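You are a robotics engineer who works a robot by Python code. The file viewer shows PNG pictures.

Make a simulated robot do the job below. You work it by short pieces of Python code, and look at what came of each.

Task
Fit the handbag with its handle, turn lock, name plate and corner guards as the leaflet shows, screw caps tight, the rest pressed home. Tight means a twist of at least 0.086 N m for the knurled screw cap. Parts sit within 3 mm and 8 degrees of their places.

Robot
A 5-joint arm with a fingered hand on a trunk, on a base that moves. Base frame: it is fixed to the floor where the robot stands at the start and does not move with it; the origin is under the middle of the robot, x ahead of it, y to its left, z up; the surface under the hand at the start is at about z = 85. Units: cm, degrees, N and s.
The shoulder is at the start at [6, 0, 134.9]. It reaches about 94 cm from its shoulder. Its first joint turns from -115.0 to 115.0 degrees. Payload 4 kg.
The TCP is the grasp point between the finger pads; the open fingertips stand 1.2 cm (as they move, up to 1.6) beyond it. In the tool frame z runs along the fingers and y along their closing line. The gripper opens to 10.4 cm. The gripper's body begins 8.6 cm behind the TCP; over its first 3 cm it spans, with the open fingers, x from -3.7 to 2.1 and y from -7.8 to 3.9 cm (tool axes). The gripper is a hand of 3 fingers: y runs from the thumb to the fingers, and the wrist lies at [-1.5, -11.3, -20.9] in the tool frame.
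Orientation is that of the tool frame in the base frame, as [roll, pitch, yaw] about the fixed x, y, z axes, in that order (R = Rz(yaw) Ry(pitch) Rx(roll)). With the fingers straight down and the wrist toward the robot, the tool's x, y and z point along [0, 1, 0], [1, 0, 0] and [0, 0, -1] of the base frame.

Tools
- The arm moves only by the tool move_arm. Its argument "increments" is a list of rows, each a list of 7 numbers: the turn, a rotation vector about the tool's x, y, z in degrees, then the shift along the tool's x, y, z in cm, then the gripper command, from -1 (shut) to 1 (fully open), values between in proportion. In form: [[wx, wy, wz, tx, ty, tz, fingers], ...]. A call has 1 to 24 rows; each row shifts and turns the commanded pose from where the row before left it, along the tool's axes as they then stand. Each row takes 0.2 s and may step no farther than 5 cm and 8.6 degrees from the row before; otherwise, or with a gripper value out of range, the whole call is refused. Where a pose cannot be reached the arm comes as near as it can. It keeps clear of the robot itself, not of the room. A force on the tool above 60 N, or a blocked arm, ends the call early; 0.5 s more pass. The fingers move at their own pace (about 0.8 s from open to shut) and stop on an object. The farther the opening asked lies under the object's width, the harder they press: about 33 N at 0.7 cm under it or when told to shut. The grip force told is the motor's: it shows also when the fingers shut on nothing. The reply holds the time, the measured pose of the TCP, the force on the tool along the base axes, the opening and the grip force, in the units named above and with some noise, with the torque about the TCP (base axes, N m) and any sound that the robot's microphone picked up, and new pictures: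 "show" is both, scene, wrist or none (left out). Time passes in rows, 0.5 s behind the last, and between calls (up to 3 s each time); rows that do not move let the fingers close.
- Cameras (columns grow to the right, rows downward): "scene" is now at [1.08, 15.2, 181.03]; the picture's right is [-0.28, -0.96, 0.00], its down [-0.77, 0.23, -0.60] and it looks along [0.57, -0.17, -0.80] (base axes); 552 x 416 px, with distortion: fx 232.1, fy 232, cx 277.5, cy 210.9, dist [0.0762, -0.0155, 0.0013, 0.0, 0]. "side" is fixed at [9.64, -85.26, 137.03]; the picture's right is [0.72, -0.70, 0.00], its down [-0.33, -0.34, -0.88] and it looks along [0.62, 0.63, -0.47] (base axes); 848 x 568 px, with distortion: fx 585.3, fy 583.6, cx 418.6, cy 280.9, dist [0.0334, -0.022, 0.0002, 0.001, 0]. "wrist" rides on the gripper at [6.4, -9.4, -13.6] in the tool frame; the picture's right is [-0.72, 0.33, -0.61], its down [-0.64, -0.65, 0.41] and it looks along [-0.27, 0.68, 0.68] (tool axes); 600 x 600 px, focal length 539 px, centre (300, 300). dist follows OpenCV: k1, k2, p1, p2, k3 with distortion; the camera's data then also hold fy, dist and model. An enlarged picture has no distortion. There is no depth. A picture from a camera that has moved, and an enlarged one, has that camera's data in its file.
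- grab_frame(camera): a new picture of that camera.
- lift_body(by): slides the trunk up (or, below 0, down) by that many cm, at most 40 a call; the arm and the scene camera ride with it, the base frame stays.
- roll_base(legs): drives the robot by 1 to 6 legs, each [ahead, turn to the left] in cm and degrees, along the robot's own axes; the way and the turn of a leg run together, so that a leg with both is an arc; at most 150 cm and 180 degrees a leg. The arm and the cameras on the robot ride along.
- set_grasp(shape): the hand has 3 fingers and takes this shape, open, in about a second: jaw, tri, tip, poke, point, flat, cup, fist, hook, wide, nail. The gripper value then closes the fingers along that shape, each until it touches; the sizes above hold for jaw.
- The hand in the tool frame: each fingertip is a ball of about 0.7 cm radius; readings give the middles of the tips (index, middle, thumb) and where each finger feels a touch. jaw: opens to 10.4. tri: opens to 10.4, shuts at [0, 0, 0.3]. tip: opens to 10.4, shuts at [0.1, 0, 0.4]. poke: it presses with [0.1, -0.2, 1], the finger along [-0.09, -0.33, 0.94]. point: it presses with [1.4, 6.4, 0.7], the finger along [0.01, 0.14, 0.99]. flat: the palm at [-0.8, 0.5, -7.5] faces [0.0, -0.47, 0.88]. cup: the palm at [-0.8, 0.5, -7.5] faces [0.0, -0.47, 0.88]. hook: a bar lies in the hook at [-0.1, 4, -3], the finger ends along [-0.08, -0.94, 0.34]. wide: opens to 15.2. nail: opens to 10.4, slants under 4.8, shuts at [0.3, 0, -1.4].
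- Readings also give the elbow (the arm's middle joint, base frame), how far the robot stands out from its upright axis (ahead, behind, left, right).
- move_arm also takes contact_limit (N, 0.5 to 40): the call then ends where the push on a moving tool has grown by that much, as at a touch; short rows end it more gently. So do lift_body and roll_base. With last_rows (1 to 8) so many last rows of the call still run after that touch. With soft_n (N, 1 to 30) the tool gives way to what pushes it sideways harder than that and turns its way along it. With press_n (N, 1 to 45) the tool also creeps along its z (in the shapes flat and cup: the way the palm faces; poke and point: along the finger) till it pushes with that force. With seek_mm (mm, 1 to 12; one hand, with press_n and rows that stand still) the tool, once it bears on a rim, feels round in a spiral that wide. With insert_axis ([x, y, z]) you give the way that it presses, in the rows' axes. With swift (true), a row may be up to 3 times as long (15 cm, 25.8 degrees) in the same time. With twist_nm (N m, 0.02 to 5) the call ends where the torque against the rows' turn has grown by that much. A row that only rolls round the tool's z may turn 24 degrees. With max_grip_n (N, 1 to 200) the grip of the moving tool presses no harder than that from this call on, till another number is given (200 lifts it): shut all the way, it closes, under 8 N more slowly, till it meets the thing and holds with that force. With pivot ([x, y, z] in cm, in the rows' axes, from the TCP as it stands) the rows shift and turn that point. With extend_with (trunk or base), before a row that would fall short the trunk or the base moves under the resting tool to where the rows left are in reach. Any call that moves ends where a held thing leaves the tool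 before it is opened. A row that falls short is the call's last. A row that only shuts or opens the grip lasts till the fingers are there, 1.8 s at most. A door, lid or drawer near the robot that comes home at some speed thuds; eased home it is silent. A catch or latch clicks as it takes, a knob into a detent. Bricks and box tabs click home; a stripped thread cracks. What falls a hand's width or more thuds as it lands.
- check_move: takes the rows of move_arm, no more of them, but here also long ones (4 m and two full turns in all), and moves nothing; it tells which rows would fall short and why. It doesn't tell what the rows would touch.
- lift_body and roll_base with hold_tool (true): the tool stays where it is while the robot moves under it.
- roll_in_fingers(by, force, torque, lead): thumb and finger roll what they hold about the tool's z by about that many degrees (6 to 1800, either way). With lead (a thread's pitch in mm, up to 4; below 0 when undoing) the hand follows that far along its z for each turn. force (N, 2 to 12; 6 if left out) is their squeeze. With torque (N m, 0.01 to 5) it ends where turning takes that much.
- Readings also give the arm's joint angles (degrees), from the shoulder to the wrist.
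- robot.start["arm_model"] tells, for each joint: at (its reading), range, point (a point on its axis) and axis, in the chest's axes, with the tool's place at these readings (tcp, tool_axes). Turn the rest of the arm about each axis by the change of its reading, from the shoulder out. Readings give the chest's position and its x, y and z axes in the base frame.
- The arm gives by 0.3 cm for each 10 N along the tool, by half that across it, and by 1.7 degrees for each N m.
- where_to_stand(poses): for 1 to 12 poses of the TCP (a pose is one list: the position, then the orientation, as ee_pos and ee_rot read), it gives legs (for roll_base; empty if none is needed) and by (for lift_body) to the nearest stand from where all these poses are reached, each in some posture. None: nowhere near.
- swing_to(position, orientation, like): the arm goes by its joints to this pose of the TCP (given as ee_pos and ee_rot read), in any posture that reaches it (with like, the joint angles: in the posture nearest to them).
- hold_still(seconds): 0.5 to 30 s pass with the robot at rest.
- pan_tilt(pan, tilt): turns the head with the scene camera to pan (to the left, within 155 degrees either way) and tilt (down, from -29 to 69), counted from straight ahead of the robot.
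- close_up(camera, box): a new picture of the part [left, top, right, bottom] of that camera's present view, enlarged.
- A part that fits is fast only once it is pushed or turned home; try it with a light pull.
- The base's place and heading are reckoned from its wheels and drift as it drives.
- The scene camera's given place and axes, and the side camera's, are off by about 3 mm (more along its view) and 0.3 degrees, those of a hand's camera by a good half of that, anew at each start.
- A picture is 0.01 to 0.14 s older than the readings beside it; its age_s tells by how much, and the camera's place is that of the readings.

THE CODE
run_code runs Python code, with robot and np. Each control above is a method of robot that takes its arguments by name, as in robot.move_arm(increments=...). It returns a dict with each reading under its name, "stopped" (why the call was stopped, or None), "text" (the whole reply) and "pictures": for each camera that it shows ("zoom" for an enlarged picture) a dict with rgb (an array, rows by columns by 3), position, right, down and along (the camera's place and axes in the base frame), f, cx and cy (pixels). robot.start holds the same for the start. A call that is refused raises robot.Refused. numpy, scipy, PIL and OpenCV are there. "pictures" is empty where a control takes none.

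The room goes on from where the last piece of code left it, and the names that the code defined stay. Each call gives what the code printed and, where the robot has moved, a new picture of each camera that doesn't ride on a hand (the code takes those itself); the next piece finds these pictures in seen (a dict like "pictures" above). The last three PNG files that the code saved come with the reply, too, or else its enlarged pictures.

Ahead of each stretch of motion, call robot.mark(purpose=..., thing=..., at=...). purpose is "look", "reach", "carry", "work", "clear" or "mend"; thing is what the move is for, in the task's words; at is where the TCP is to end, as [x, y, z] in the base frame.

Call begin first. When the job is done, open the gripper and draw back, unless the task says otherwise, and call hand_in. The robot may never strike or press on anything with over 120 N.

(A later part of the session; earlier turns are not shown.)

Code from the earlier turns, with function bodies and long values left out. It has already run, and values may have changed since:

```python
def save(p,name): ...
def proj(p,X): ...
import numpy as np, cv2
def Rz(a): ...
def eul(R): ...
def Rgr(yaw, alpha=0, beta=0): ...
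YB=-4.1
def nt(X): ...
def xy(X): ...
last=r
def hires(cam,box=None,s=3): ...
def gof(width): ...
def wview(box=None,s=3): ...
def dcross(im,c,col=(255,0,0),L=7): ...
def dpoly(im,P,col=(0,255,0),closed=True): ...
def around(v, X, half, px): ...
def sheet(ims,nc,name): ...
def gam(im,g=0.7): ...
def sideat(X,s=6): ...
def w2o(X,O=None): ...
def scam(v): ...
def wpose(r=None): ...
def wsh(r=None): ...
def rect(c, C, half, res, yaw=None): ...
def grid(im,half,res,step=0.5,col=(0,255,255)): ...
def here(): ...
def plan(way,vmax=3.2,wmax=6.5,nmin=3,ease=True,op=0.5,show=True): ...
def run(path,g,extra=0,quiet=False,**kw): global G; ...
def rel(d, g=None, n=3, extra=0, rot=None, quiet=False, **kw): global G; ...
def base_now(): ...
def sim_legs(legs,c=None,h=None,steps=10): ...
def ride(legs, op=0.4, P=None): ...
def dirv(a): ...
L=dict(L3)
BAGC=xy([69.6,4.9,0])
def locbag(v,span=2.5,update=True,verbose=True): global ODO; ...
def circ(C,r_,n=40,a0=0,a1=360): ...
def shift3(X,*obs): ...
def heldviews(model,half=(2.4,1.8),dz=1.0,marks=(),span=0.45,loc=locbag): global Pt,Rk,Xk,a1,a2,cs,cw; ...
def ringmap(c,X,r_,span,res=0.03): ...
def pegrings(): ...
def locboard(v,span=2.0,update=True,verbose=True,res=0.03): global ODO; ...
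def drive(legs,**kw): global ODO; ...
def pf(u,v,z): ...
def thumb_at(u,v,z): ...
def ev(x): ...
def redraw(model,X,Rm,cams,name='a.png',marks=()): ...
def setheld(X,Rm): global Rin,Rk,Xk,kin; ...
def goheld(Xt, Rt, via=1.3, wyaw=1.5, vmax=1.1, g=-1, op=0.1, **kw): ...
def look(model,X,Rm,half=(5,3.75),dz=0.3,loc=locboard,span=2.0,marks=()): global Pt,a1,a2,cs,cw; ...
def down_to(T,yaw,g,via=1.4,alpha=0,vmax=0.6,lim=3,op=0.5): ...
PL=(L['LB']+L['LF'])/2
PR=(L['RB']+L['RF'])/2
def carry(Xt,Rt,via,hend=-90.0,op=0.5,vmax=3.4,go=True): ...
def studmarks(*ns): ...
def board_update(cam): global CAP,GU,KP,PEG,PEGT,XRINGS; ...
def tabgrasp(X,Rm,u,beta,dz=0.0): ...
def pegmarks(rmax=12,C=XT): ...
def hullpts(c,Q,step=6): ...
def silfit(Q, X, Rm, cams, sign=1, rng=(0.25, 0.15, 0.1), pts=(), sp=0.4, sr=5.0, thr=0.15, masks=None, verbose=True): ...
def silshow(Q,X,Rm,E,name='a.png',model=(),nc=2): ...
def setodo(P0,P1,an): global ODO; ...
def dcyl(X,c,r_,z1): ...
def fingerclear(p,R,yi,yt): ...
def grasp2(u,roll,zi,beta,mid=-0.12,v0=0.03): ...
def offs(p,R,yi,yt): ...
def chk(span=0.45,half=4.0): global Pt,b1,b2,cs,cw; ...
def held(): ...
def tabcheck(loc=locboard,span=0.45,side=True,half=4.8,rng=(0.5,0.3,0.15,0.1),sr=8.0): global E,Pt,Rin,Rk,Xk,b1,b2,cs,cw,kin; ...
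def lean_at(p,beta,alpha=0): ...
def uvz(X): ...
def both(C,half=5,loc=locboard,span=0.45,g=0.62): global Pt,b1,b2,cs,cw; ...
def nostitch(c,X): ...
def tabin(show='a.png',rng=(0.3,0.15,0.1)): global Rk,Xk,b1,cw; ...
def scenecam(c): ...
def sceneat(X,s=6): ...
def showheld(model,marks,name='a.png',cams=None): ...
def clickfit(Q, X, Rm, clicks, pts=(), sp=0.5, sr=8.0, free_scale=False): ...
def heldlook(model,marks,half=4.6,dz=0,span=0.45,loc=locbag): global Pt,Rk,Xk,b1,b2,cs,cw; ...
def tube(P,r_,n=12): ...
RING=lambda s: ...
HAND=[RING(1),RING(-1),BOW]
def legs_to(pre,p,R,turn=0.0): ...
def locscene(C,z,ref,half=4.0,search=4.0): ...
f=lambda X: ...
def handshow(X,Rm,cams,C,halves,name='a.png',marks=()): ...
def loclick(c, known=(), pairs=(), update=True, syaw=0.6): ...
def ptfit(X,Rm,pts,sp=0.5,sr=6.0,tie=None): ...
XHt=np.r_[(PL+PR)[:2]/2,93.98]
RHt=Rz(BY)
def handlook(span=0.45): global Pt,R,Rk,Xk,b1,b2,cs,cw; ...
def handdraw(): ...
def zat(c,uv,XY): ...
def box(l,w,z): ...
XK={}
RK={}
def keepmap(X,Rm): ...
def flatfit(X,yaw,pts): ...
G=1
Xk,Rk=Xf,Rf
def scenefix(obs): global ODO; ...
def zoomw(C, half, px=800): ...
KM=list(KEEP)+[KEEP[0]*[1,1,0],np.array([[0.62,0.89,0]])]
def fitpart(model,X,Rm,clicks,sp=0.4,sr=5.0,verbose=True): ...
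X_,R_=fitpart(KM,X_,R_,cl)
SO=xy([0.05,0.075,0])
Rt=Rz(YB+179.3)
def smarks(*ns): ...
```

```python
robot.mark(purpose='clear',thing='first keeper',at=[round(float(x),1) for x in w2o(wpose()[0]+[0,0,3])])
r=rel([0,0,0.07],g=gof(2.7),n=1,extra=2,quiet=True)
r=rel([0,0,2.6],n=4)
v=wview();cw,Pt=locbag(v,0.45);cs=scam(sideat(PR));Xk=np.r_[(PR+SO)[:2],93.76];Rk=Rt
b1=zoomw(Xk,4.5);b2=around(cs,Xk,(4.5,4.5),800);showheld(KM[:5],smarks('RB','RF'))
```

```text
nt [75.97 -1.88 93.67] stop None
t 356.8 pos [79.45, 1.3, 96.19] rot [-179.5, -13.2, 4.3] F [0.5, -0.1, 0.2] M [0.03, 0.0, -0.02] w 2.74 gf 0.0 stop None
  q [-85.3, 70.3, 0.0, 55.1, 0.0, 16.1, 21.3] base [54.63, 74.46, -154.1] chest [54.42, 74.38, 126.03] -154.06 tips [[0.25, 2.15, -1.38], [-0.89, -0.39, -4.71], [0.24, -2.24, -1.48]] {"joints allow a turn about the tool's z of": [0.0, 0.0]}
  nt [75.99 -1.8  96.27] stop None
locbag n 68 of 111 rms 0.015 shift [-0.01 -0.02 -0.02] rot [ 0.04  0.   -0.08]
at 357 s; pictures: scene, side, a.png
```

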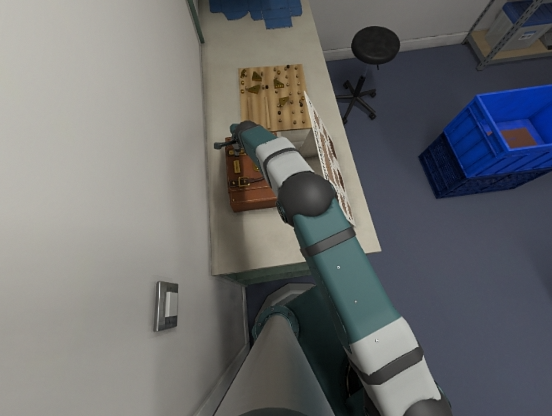

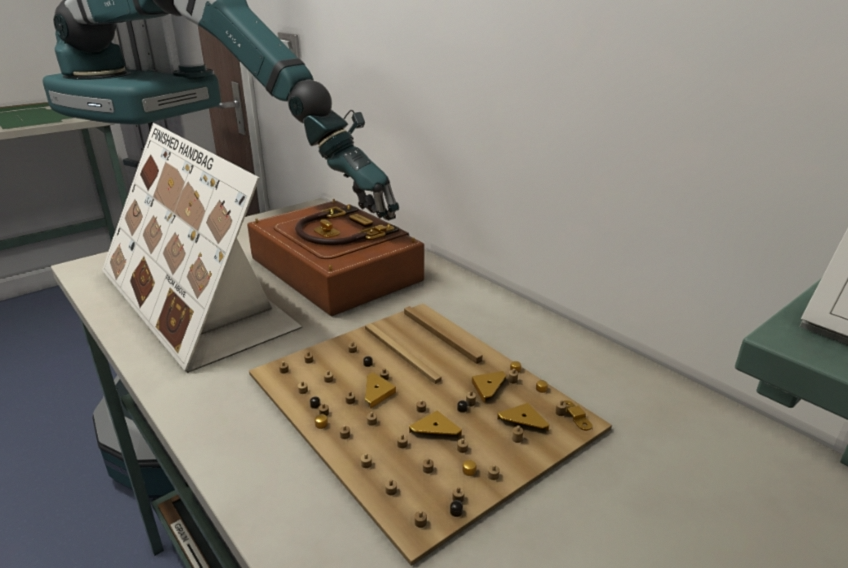

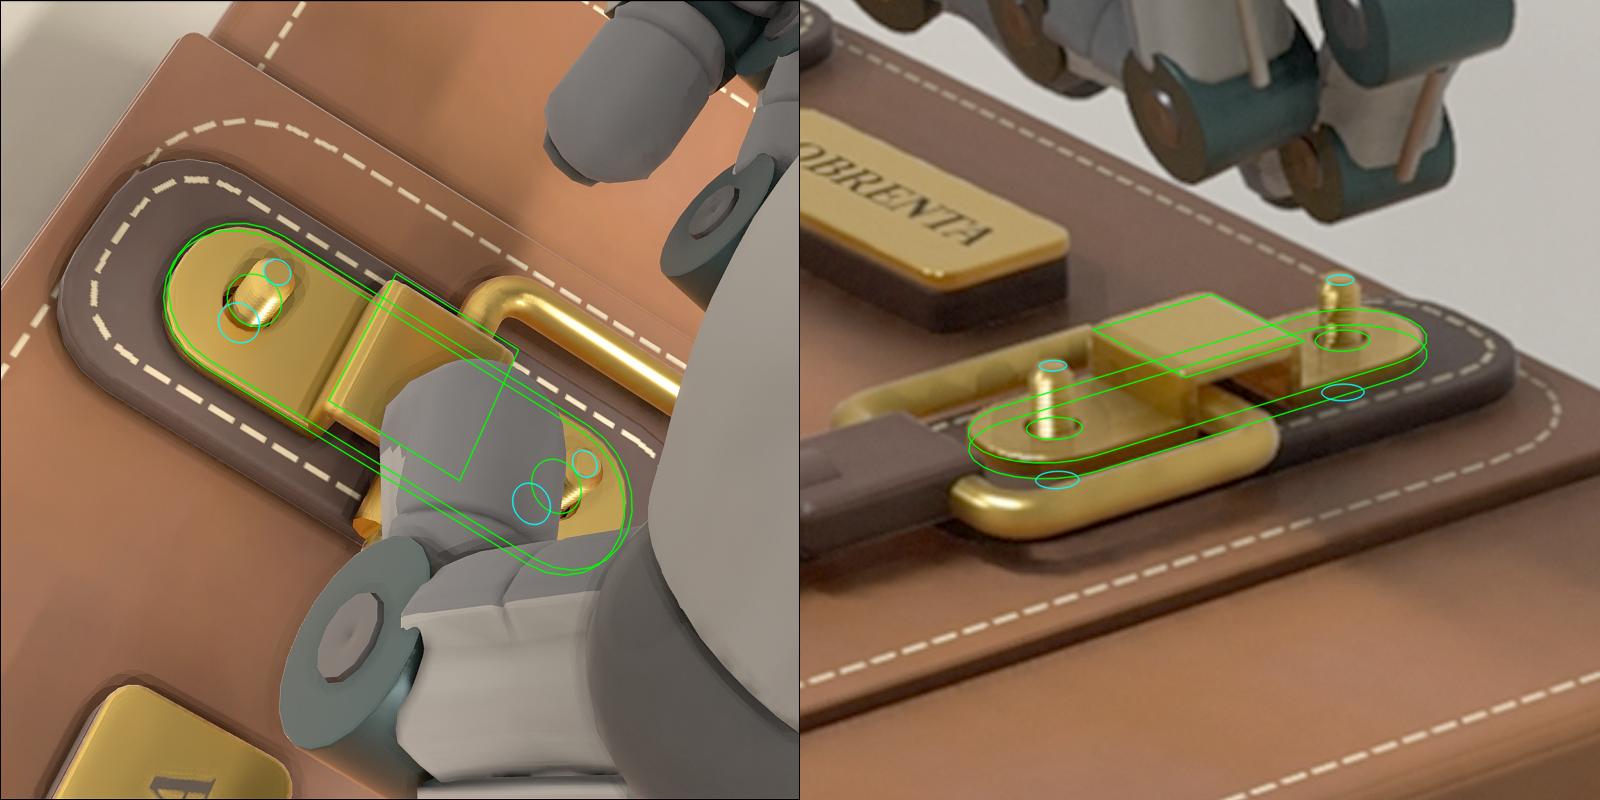

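```python
print(nt(XHt),eul(RHt)-[0,0,YB]);print([ (m.shape,m.min(0).round(2),m.max(0).round(2)) for m in HAND]);print(RING)
cs=scam(hires('side',[290,160,420,260],6));csc=sceneat(np.r_[(PL[:2]+PR[:2])/2,94])
cwz=zoomw(PR+[0,0,-0.6],5,900)
cc=handshow(XHt+SO,RHt,(cwz,cs),PR+xy([-1,0,-0.6]),((4,4),(4.5,4.5)))
cc2=handshow(XHt,RHt,(cs,csc),PL+xy([-1,0,-0.6]),((4.5,4.5),(5,5)),name='b.png')
```

```text
[75.98  4.86 94.05] [ 0.   0.  -0.3]
[((4, 3), array([-3.48,  5.07,  0.  ]), array([0.  , 8.61, 0.  ])), ((4, 3), array([-3.48, -8.61,  0.  ]), array([ 0.  , -5.07,  0.  ])), ((27, 3), array([-12.3 ,  -6.84,   0.  ]), array([-4.6 ,  6.84,  0.  ]))]
<function <lambda> at 0x7f77c858cf40>
at 357 s; pictures: a.png, b.png
```

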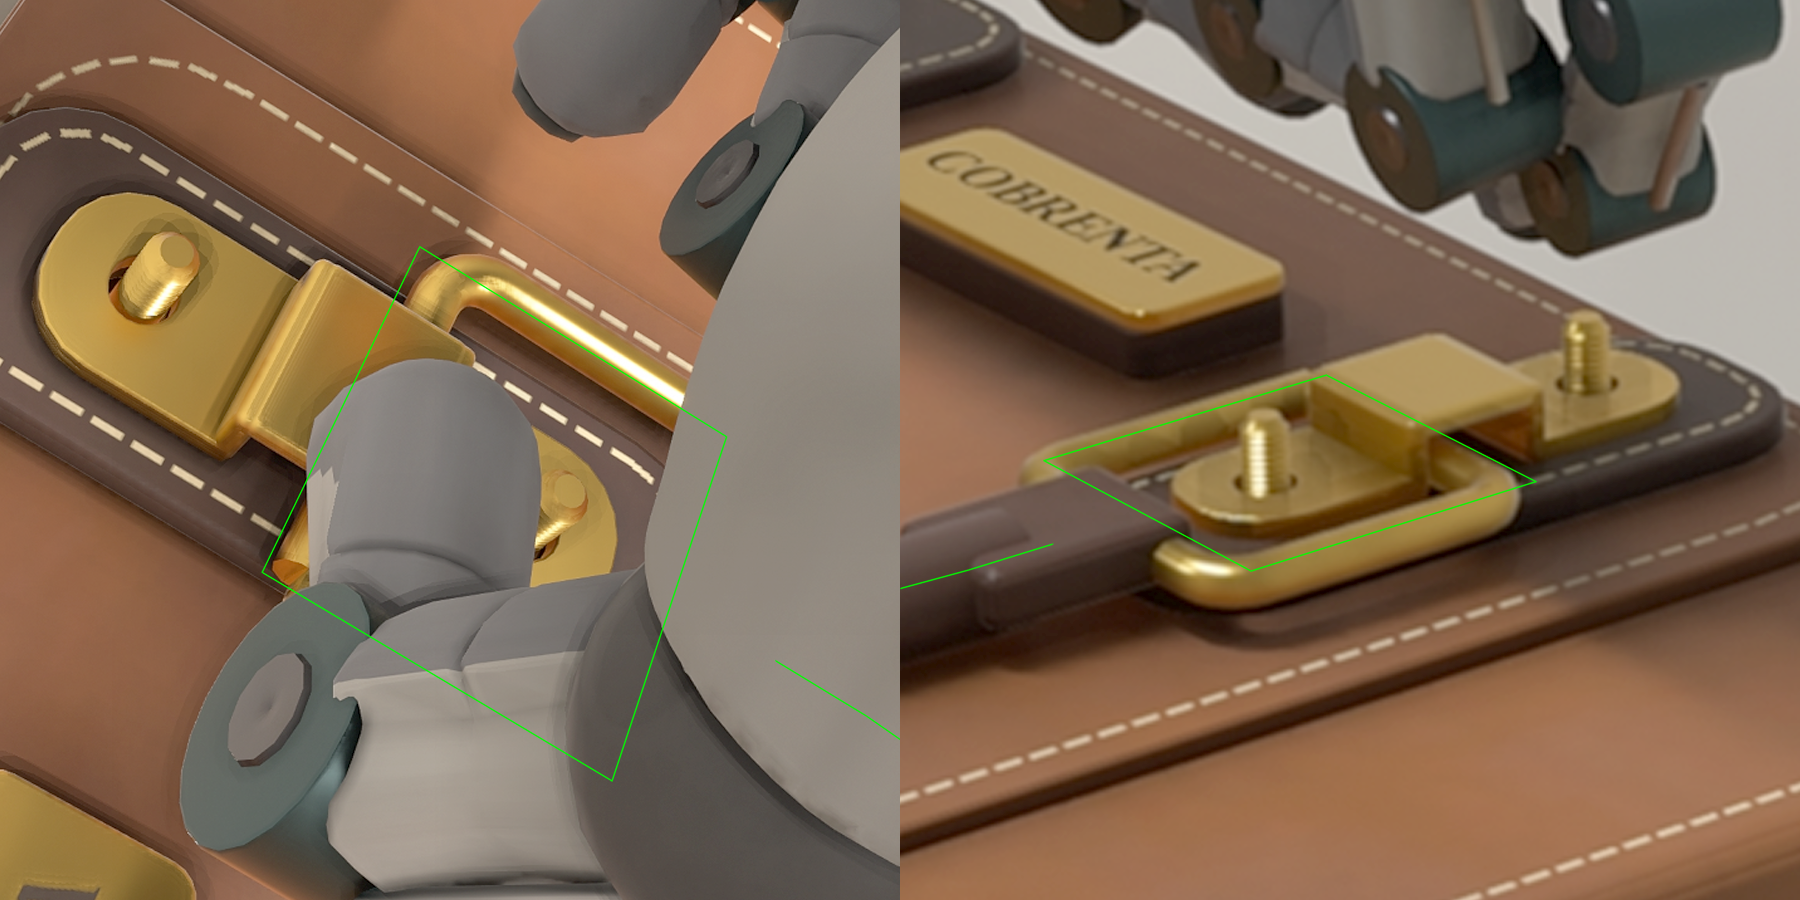

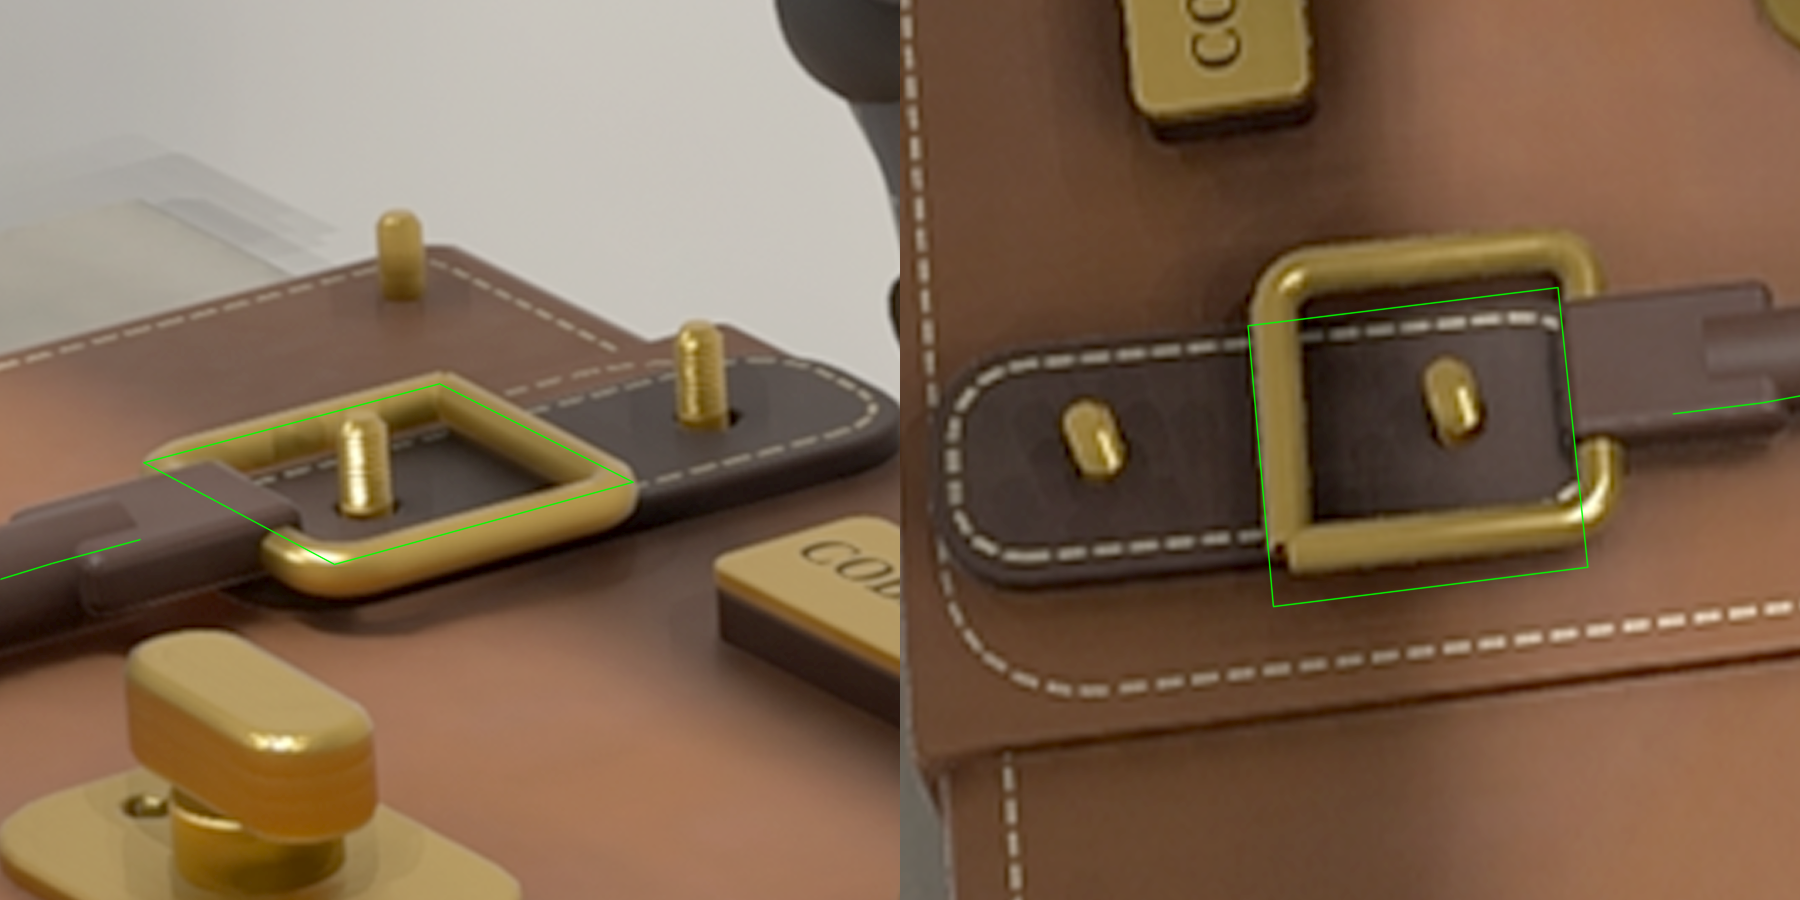

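```python
C=xy([71.5,2,94.45])
csw=scam(hires('side',[290,160,420,260],6))
ims=[grid(gam(rect(csw,np.r_[C[:2],z],(7,7),0.0175),0.65),(7,7),0.0175,1.0) for z in (94.45,95.4)]
sheet(ims,2,'a.png')
print([ (k,nt(v).round(2)) for k,v in L.items()])
```

```text
[('LB', array([77.99, 11.68, 94.7 ])), ('LF', array([74.02, 11.7 , 94.71])), ('P1', array([ 48.64, -36.11,  87.29])), ('P10', array([ 55.07, -38.27,  87.2 ])), ('P11', array([ 54.25, -46.96,  87.28])), ('P12', array([ 54.04, -52.3 ,  87.28])), ('P2', array([ 49.13, -41.77,  87.28])), ('RB', array([77.94, -2.01, 94.71])), ('RF', array([73.97, -1.95, 94.71])), ('T1', array([ 68.7 , -50.35,  87.7 ])), ('T2', array([ 60.99, -41.52,  87.7 ])), ('T3', array([ 60.67, -50.02,  87.7 ])), ('bFL', array([ 41.39, -15.69,  85.63])), ('bFR', array([ 39.94, -54.74,  85.64])), ('bagFRbot', array([59.48, -9.66, 85.09])), ('bagFRtop', array([59.48, -9.53, 92.63])), ('cBL', array([78.64, 18.32, 93.88])), ('cBR', array([78.57, -8.52, 93.88])), ('cFR', array([60.79, -8.37, 93.88])), ('g1h', array([ 52.59, -31.7 ,  86.81])), ('g2h', array([ 53.87, -42.5 ,  86.81])), ('g4h', array([ 63.67, -48.46,  86.81])), ('hc', array([68.03,  4.31, 99.28])), ('hl', array([68.06,  6.1 , 99.42])), ('lkL', array([ 55.79, -19.41,  87.  ])), ('lkR', array([ 55.66, -23.01,  87.  ])), ('name', array([76.29,  4.9 , 93.83])), ('p1a', array([ 45.24, -19.11,  87.31])), ('p1b', array([ 49.27, -19.26,  87.3 ])), ('p2a', array([ 45.03, -24.91,  87.29])), ('p2b', array([ 49.04, -25.06,  87.29])), ('pL', array([68.49,  6.73, 93.73])), ('pR', array([68.43,  3.03, 93.73])), ('pegA', array([ 48.83, -30.88,  87.29])), ('pegB', array([ 44.83, -30.72,  87.29])), ('pegZ', array([ 43.51, -51.87,  87.28])), ('post', array([68.49,  4.92, 94.23])), ('railL', array([ 60.74, -17.42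,  86.44]))]
at 357 s; pictures: a.png
```

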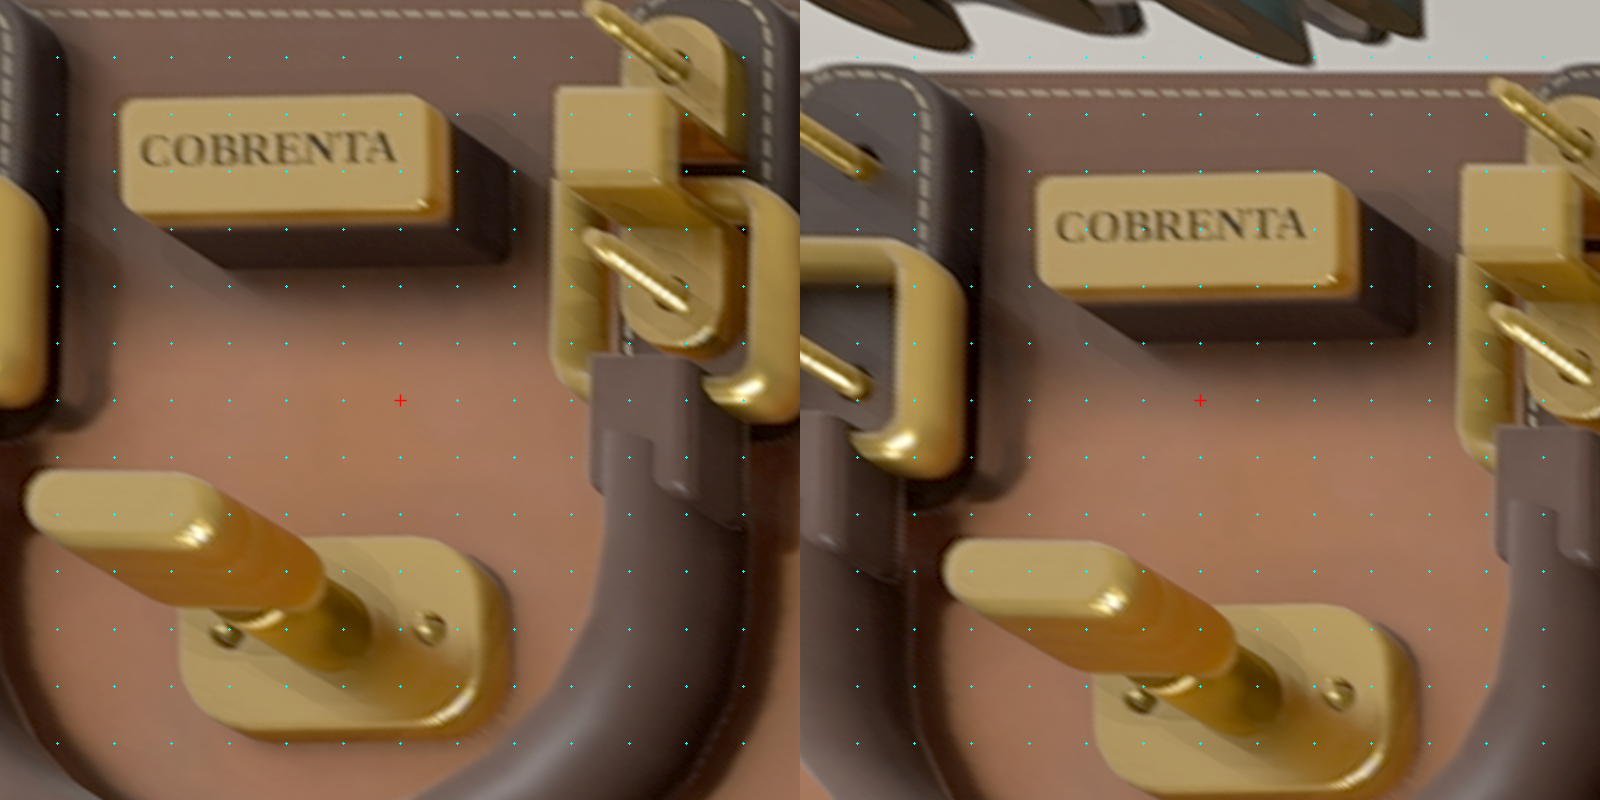

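```python
robot.mark(purpose='mend',thing='handle (right ring 3 mm too far forward)',at=[round(float(x),1) for x in w2o(xy([71.3,-2.0,93.0]))])
p,R=wpose();_,th,ro=here();off=Pt-p
tb=np.array([0.25,-0.05,-1.43]);B=xy([70.8,-2.03,94.33]);q=B-R@tb-off;print(nt(q))
path=plan([(q+xy([1.2,0,3.0]),th,ro),(q+[0,0,1.6],th,ro),(q,th,ro)],vmax=1.3,op=0.2)
r=run(path,gof(2.3),extra=1,contact_limit=1.5)
def hlook(C=None,halves=((4.5,4.5),(4.5,4.5))):
    global cw,Pt,cs,cwz,cc
    v=wview();cw,Pt=locbag(v,0.45);cs=scam(hires('side',[290,160,420,260],6));cwz=zoomw(PR+xy([-2,0,-0.6]),5,900)
    cc=handshow(XHt+SO,RHt,(cwz,cs),PR+xy([-2,0,-0.6]),halves)
    print([nt(Pt+wpose()[1]@np.array(f)).round(2) for f in last['fingertips']])
hlook()
```

```text
[70.88 -2.07 92.9 ]
rows 7 clear {'fore': 10.2, 'upper': 17.7, 'hand': 12.0, 'cam': 20.5, 'tip': 25.7, 'fing': 19.9} qmin [-85.  69.  56.  12.  21.  64.] qmax [-81.6  71.7  59.4  15.9  21.4  64.8]
t 360.1 pos [74.33, 0.6, 92.85] rot [-179.5, -13.0, 0.4] F [-0.1, 1.1, 0.1] M [-0.05, 0.0, 0.01] w 2.33 gf 0.1 stop None
  q [-81.6, 72.3, 0.0, 57.6, 0.0, 11.6, 21.3] base [54.63, 74.46, -154.1] chest [54.42, 74.38, 126.03] -154.06 tips [[0.33, 1.82, -1.32], [-0.89, -0.39, -4.71], [0.22, -1.81, -1.57]] {"joints allow a turn about the tool's z of": [0.0, 0.0]}
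  nt [70.89 -2.12 92.82] err [ 0.01 -0.05 -0.08] rot err [ 0.01  0.06 -0.02]
locbag n 67 of 122 rms 0.014 shift [-0.02  0.02  0.03] rot [ 0.04 -0.02  0.09]
[array([70.77, -3.92, 94.2 ]), array([68.96, -1.62, 97.24]), array([70.84, -0.29, 94.44])]
at 360 s; pictures: scene, side, a.png
```

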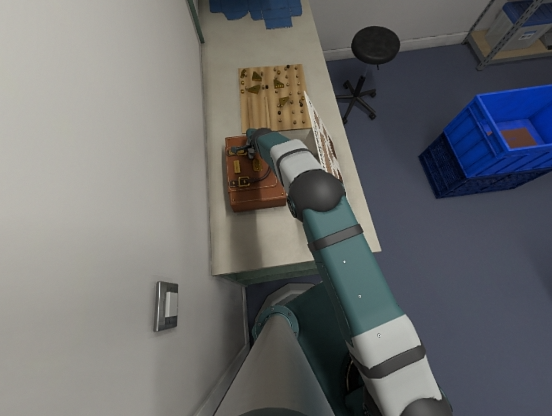

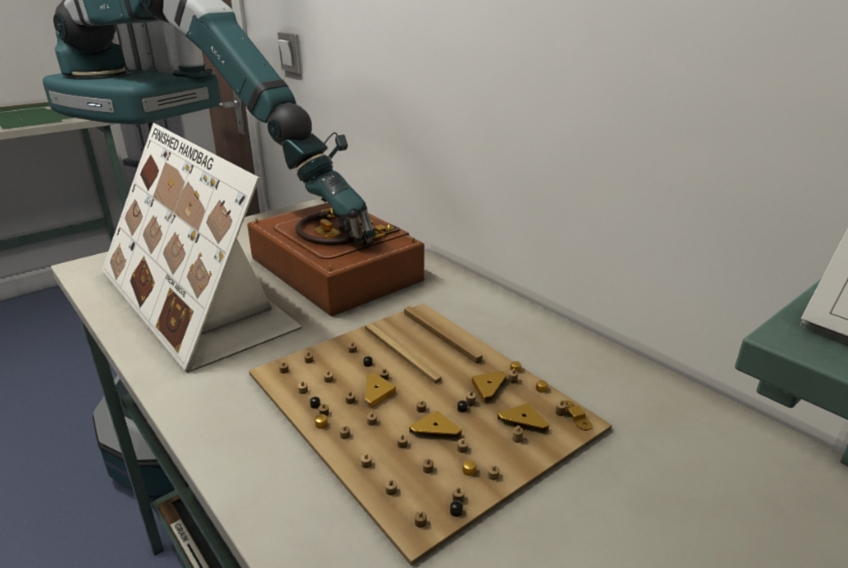

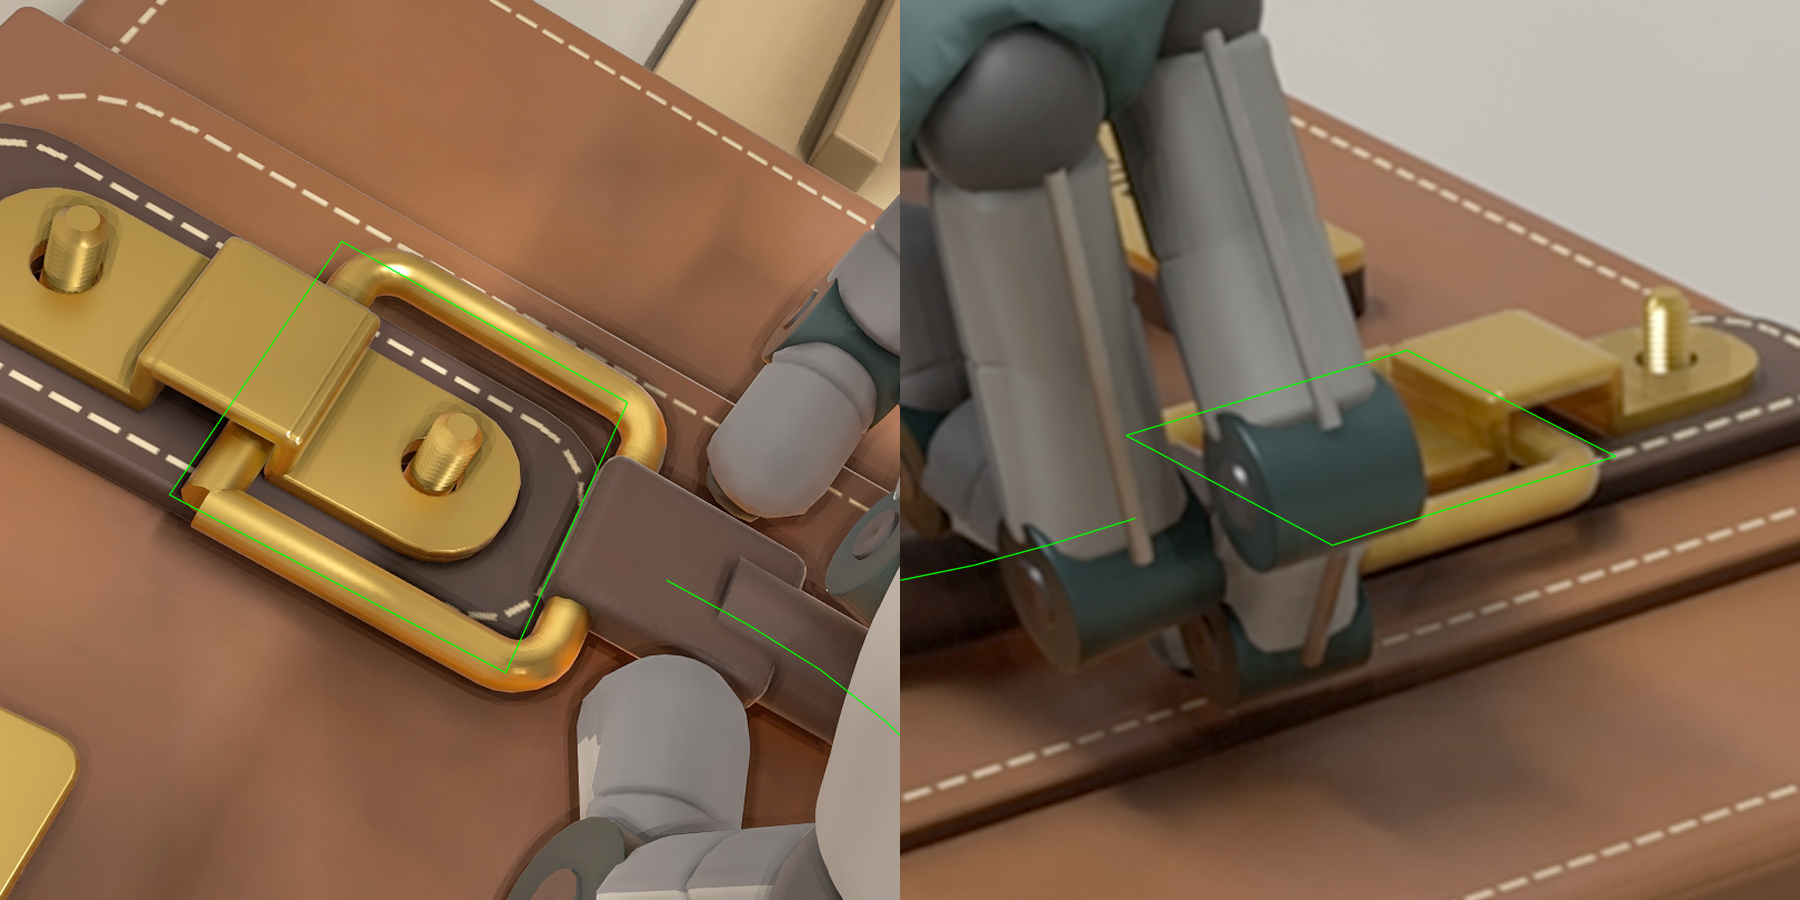

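```python
r=rel([0.7,0.03,0.03],n=5,extra=1,contact_limit=2.0)
hlook()
```

```text
t 361.7 pos [74.95, 0.72, 92.67] rot [-179.5, -13.3, 0.9] F [-0.7, -0.2, -0.6] M [0.01, 0.02, -0.05] w 2.33 gf 0.0 stop None
  q [-82.1, 72.5, 0.0, 57.1, 0.0, 11.9, 21.6] base [54.63, 74.46, -154.1] chest [54.41, 74.38, 126.03] -154.06 tips [[0.33, 1.82, -1.32], [-0.89, -0.39, -4.71], [0.22, -1.81, -1.57]] {"joints allow a turn about the tool's z of": [0.0, 0.0]}
  nt [71.51 -2.03 92.76] stop None
locbag n 68 of 122 rms 0.014 shift [ 0.09 -0.01  0.02] rot [0.04 0.   0.18]
[array([71.52, -3.88, 94.12]), array([69.68, -1.59, 97.16]), array([71.55, -0.24, 94.37])]
at 362 s; pictures: scene, side, a.png
```

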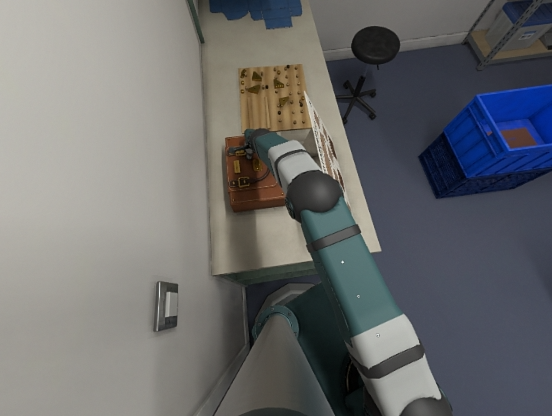

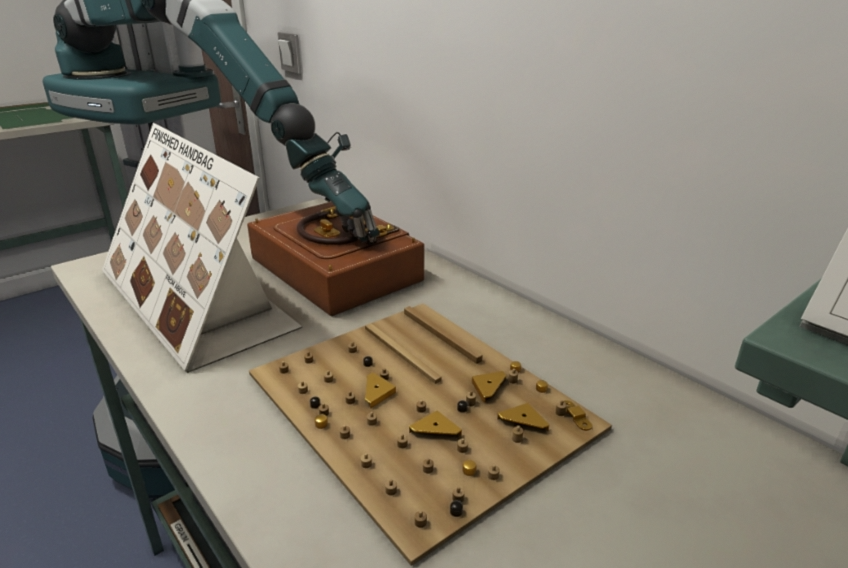

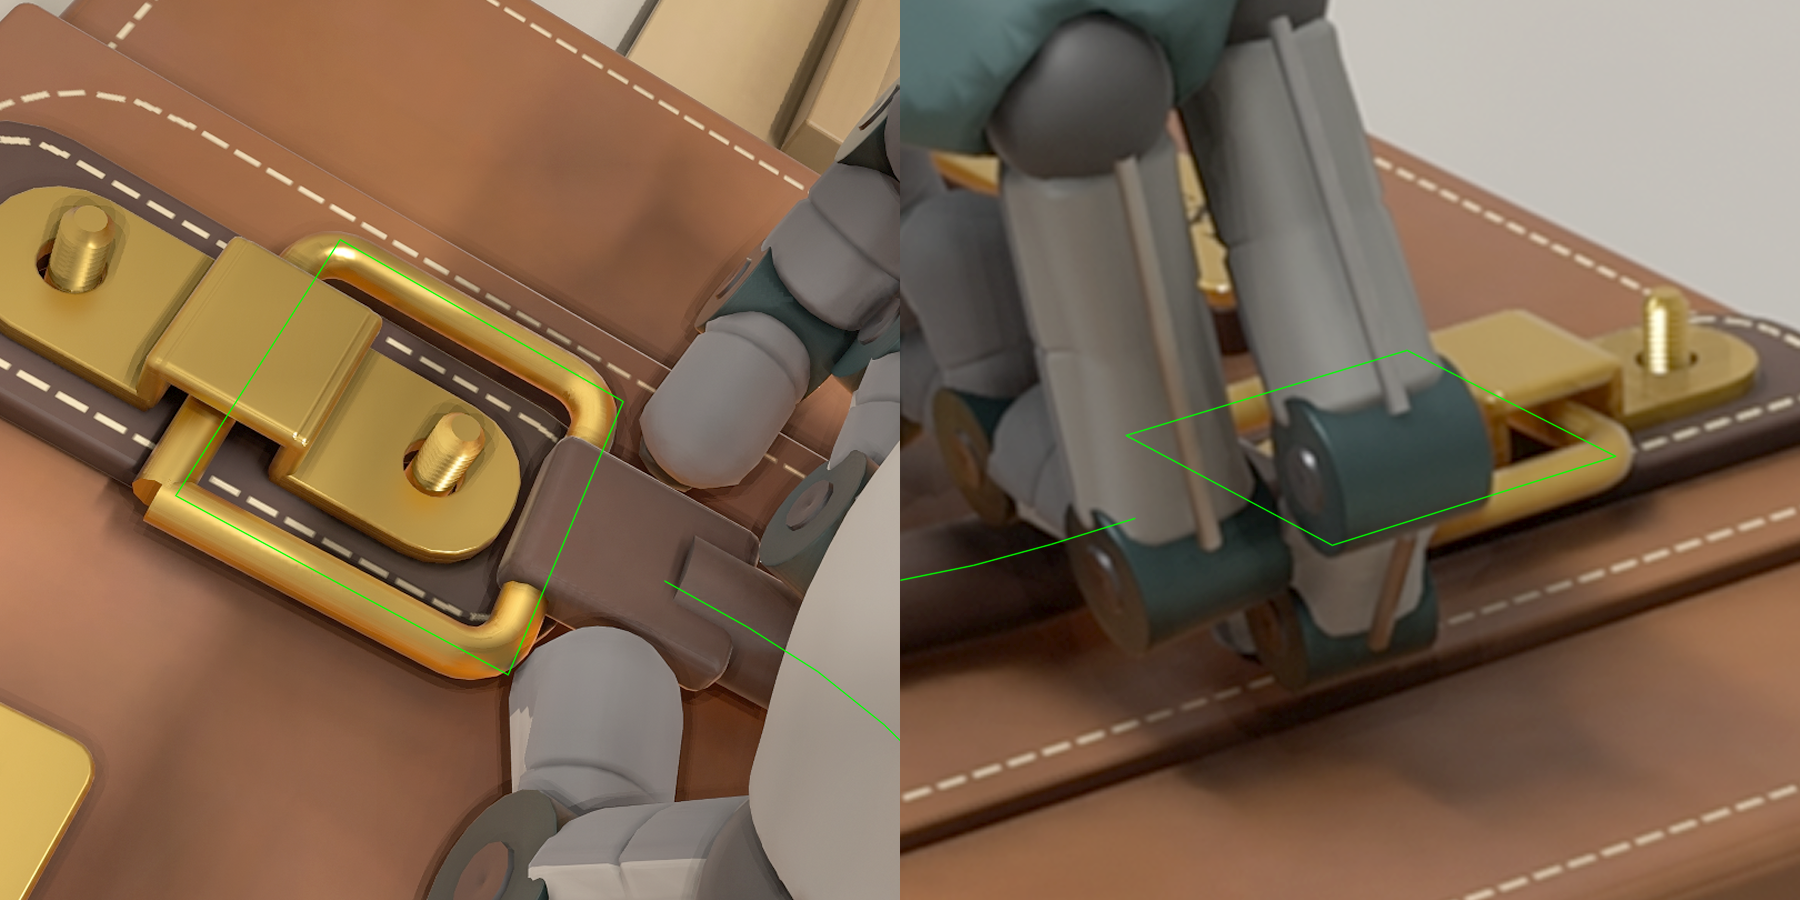

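```python
print(last['time_s'],nt(wpose()[0]))
csc=sceneat(np.r_[PL[:2],94])
cc2=handshow(XHt,RHt,(cs,csc),PL+xy([-1,0,-0.6]),((4.5,4.5),(5,5)),name='b.png',marks=studmarks('LB','LF'))
C=np.r_[(PR+SO)[:2],94.05]+xy([-1.5,0,0]);im=gam(rect(cwz,C,(3,4),0.01,yaw=YB-0.7),0.65);save(grid(im,(3,4),0.01,0.5),'c.png')
```

```text
361.7 [71.6  -2.05 92.76]
at 362 s; pictures: b.png, c.png
```

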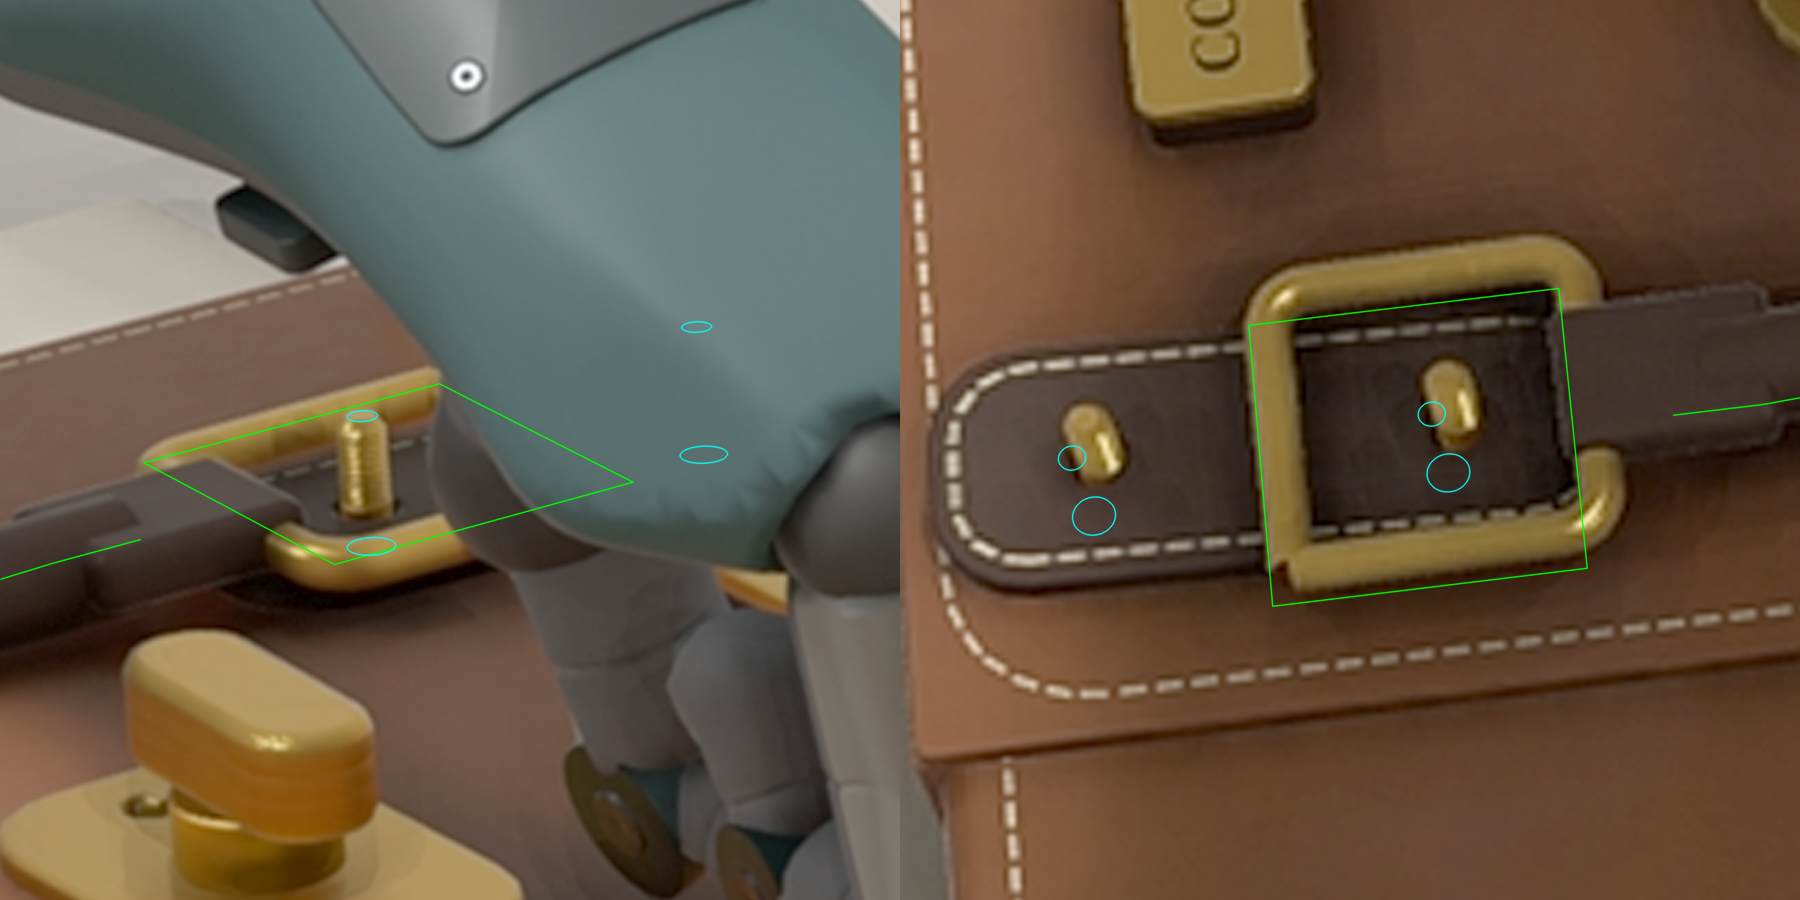

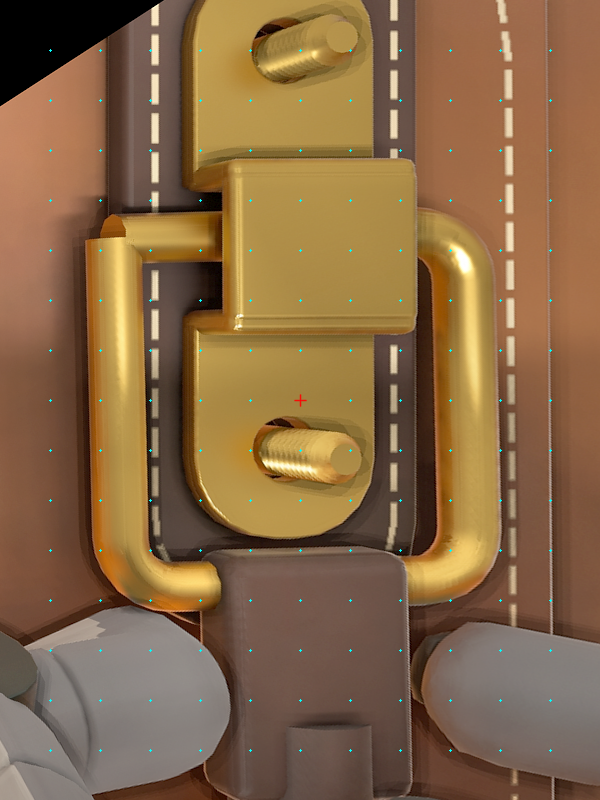

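```python
sh,h=wsh();p,th,ro=here()
pc=sh+dirv(h+95)*58;pc[2]=118
X2=XK['k2'];R2k=RK['k2'];y2=eul(R2k)[2]
Rg=Rgr(y2+90,0,-15.0);pg=X2+R2k@np.array([0.55,0,0.75])-Rg@np.array([0.25,0,-1.42])
robot.mark(purpose='clear',thing='handle',at=[round(float(x),1) for x in w2o(pc)])
r=rel([-0.3,0,0.1],n=1,quiet=True)
path=plan([(p+xy([-0.35,0,3.2]),th,ro),(p+xy([1,4,11]),th+1,ro+1),(pc,39,24)],vmax=3.6,op=0.3)
c0,h0=base_now()
legs=legs_to([[0,-195-h0],[25.6,15.2],[54.0,91.0]],pg,Rg,-1.2)
ride(legs,0.3,path[-1]);print([(c.round(1),round(h_,1)) for c,h_ in sim_legs(legs,steps=2)])
r=run(path,np.linspace(G,gof(2.8),len(path)),quiet=True)
```

```text
nt [71.34 -2.14 92.91] stop None
rows 12 clear {'fore': 11.0, 'upper': 18.5, 'hand': 12.5, 'cam': 20.7, 'tip': 22.7, 'fing': 18.8} qmin [-92.  19.  59.  11.  21.  47.] qmax [-81.8  70.2 108.3  13.7  24.   64.2]
legs [[0.0, -36.9], [25.6, 15.2], [54.0, 91.0], [88.7, -1.2]] end base [ -2.03 -47.2 ] -90.0 tcp [ 55.75 -48.14 118.  ] clear {'fore': 22.2, 'upper': 34.8, 'hand': 11.3, 'cam': 19.4, 'tip': 4.8, 'fing': 8.4}
[(array([56.2, 72.9]), np.float64(-158.1)), (array([56.2, 72.9]), np.float64(-176.5)), (array([56.2, 72.9]), np.float64(-195.0)), (array([43.7, 75.4]), np.float64(-187.4)), (array([30.9, 76.2]), np.float64(-179.8)), (array([ 6. , 65.7]), np.float64(-134.3)), (array([-3.9, 40.6]), np.float64(-88.8)), (array([-3.2, -3.8]), np.float64(-89.4)), (array([ -2.9, -48.1]), np.float64(-90.0))]
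  nt [ 76.76  19.12 117.95] err [-0.18  0.13 -0.05] rot err [-0.13 -0.18 -0.25]
at 365 s; pictures: scene, side
```

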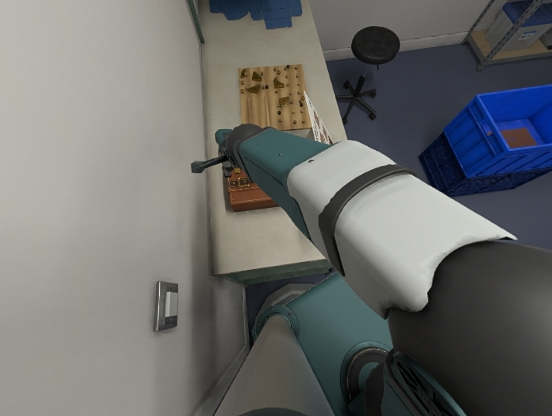

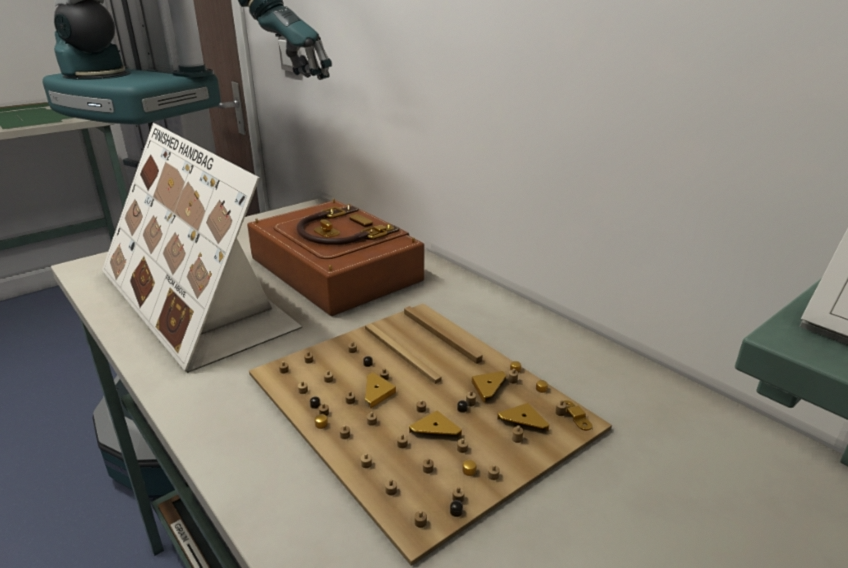

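```python
robot.mark(purpose='reach',thing='second keeper',at=[round(float(x),1) for x in w2o(pg)])
r=drive(legs)
c2=sceneat(xy([57,-38,86]));im2=gam(c2['rgb'],0.7)
for X,r_ in pegrings(): dpoly(im2,proj(c2,circ(X,r_)))
c=sceneat(BAGC+[0,0,93.3]);im=gam(c['rgb'],0.7)
for n_ in ('LB','LF','RB','RF','cBL','cBR','cFR'): dcross(im,proj(c,L[n_]),(0,255,0),5)
sheet([im,im2],2,'a.png')
```

```text
t 375.6 pos [53.66, 30.91, 117.84] rot [-179.5, -14.7, 47.3] F [-0.6, -0.3, 0.2] M [0.0, 0.01, -0.01] w 2.82 gf 0.0 stop stopped in leg 3: the robot was blocked (the scanner: something stands in the base's way); the commanded pose is now the measured one
  q [-92.2, 19.4, 0.0, 108.6, 0.0, 13.0, 23.9] base [2.47, 56.93, -115.8] chest [2.31, 57.09, 125.96] -115.87 tips [[0.31, 2.07, -1.38], [-0.89, -0.39, -4.71], [0.17, -2.27, -1.42]] {'stops so far': 1, 'stopped in leg 3': "the robot was blocked (the scanner: something stands in the base's way); the commanded pose is now the measured one"}
  base [ 1.73 59.01] -119.35664662318729 tcp [ 51.45  29.81 117.88]
at 376 s; pictures: scene, side, a.png
```

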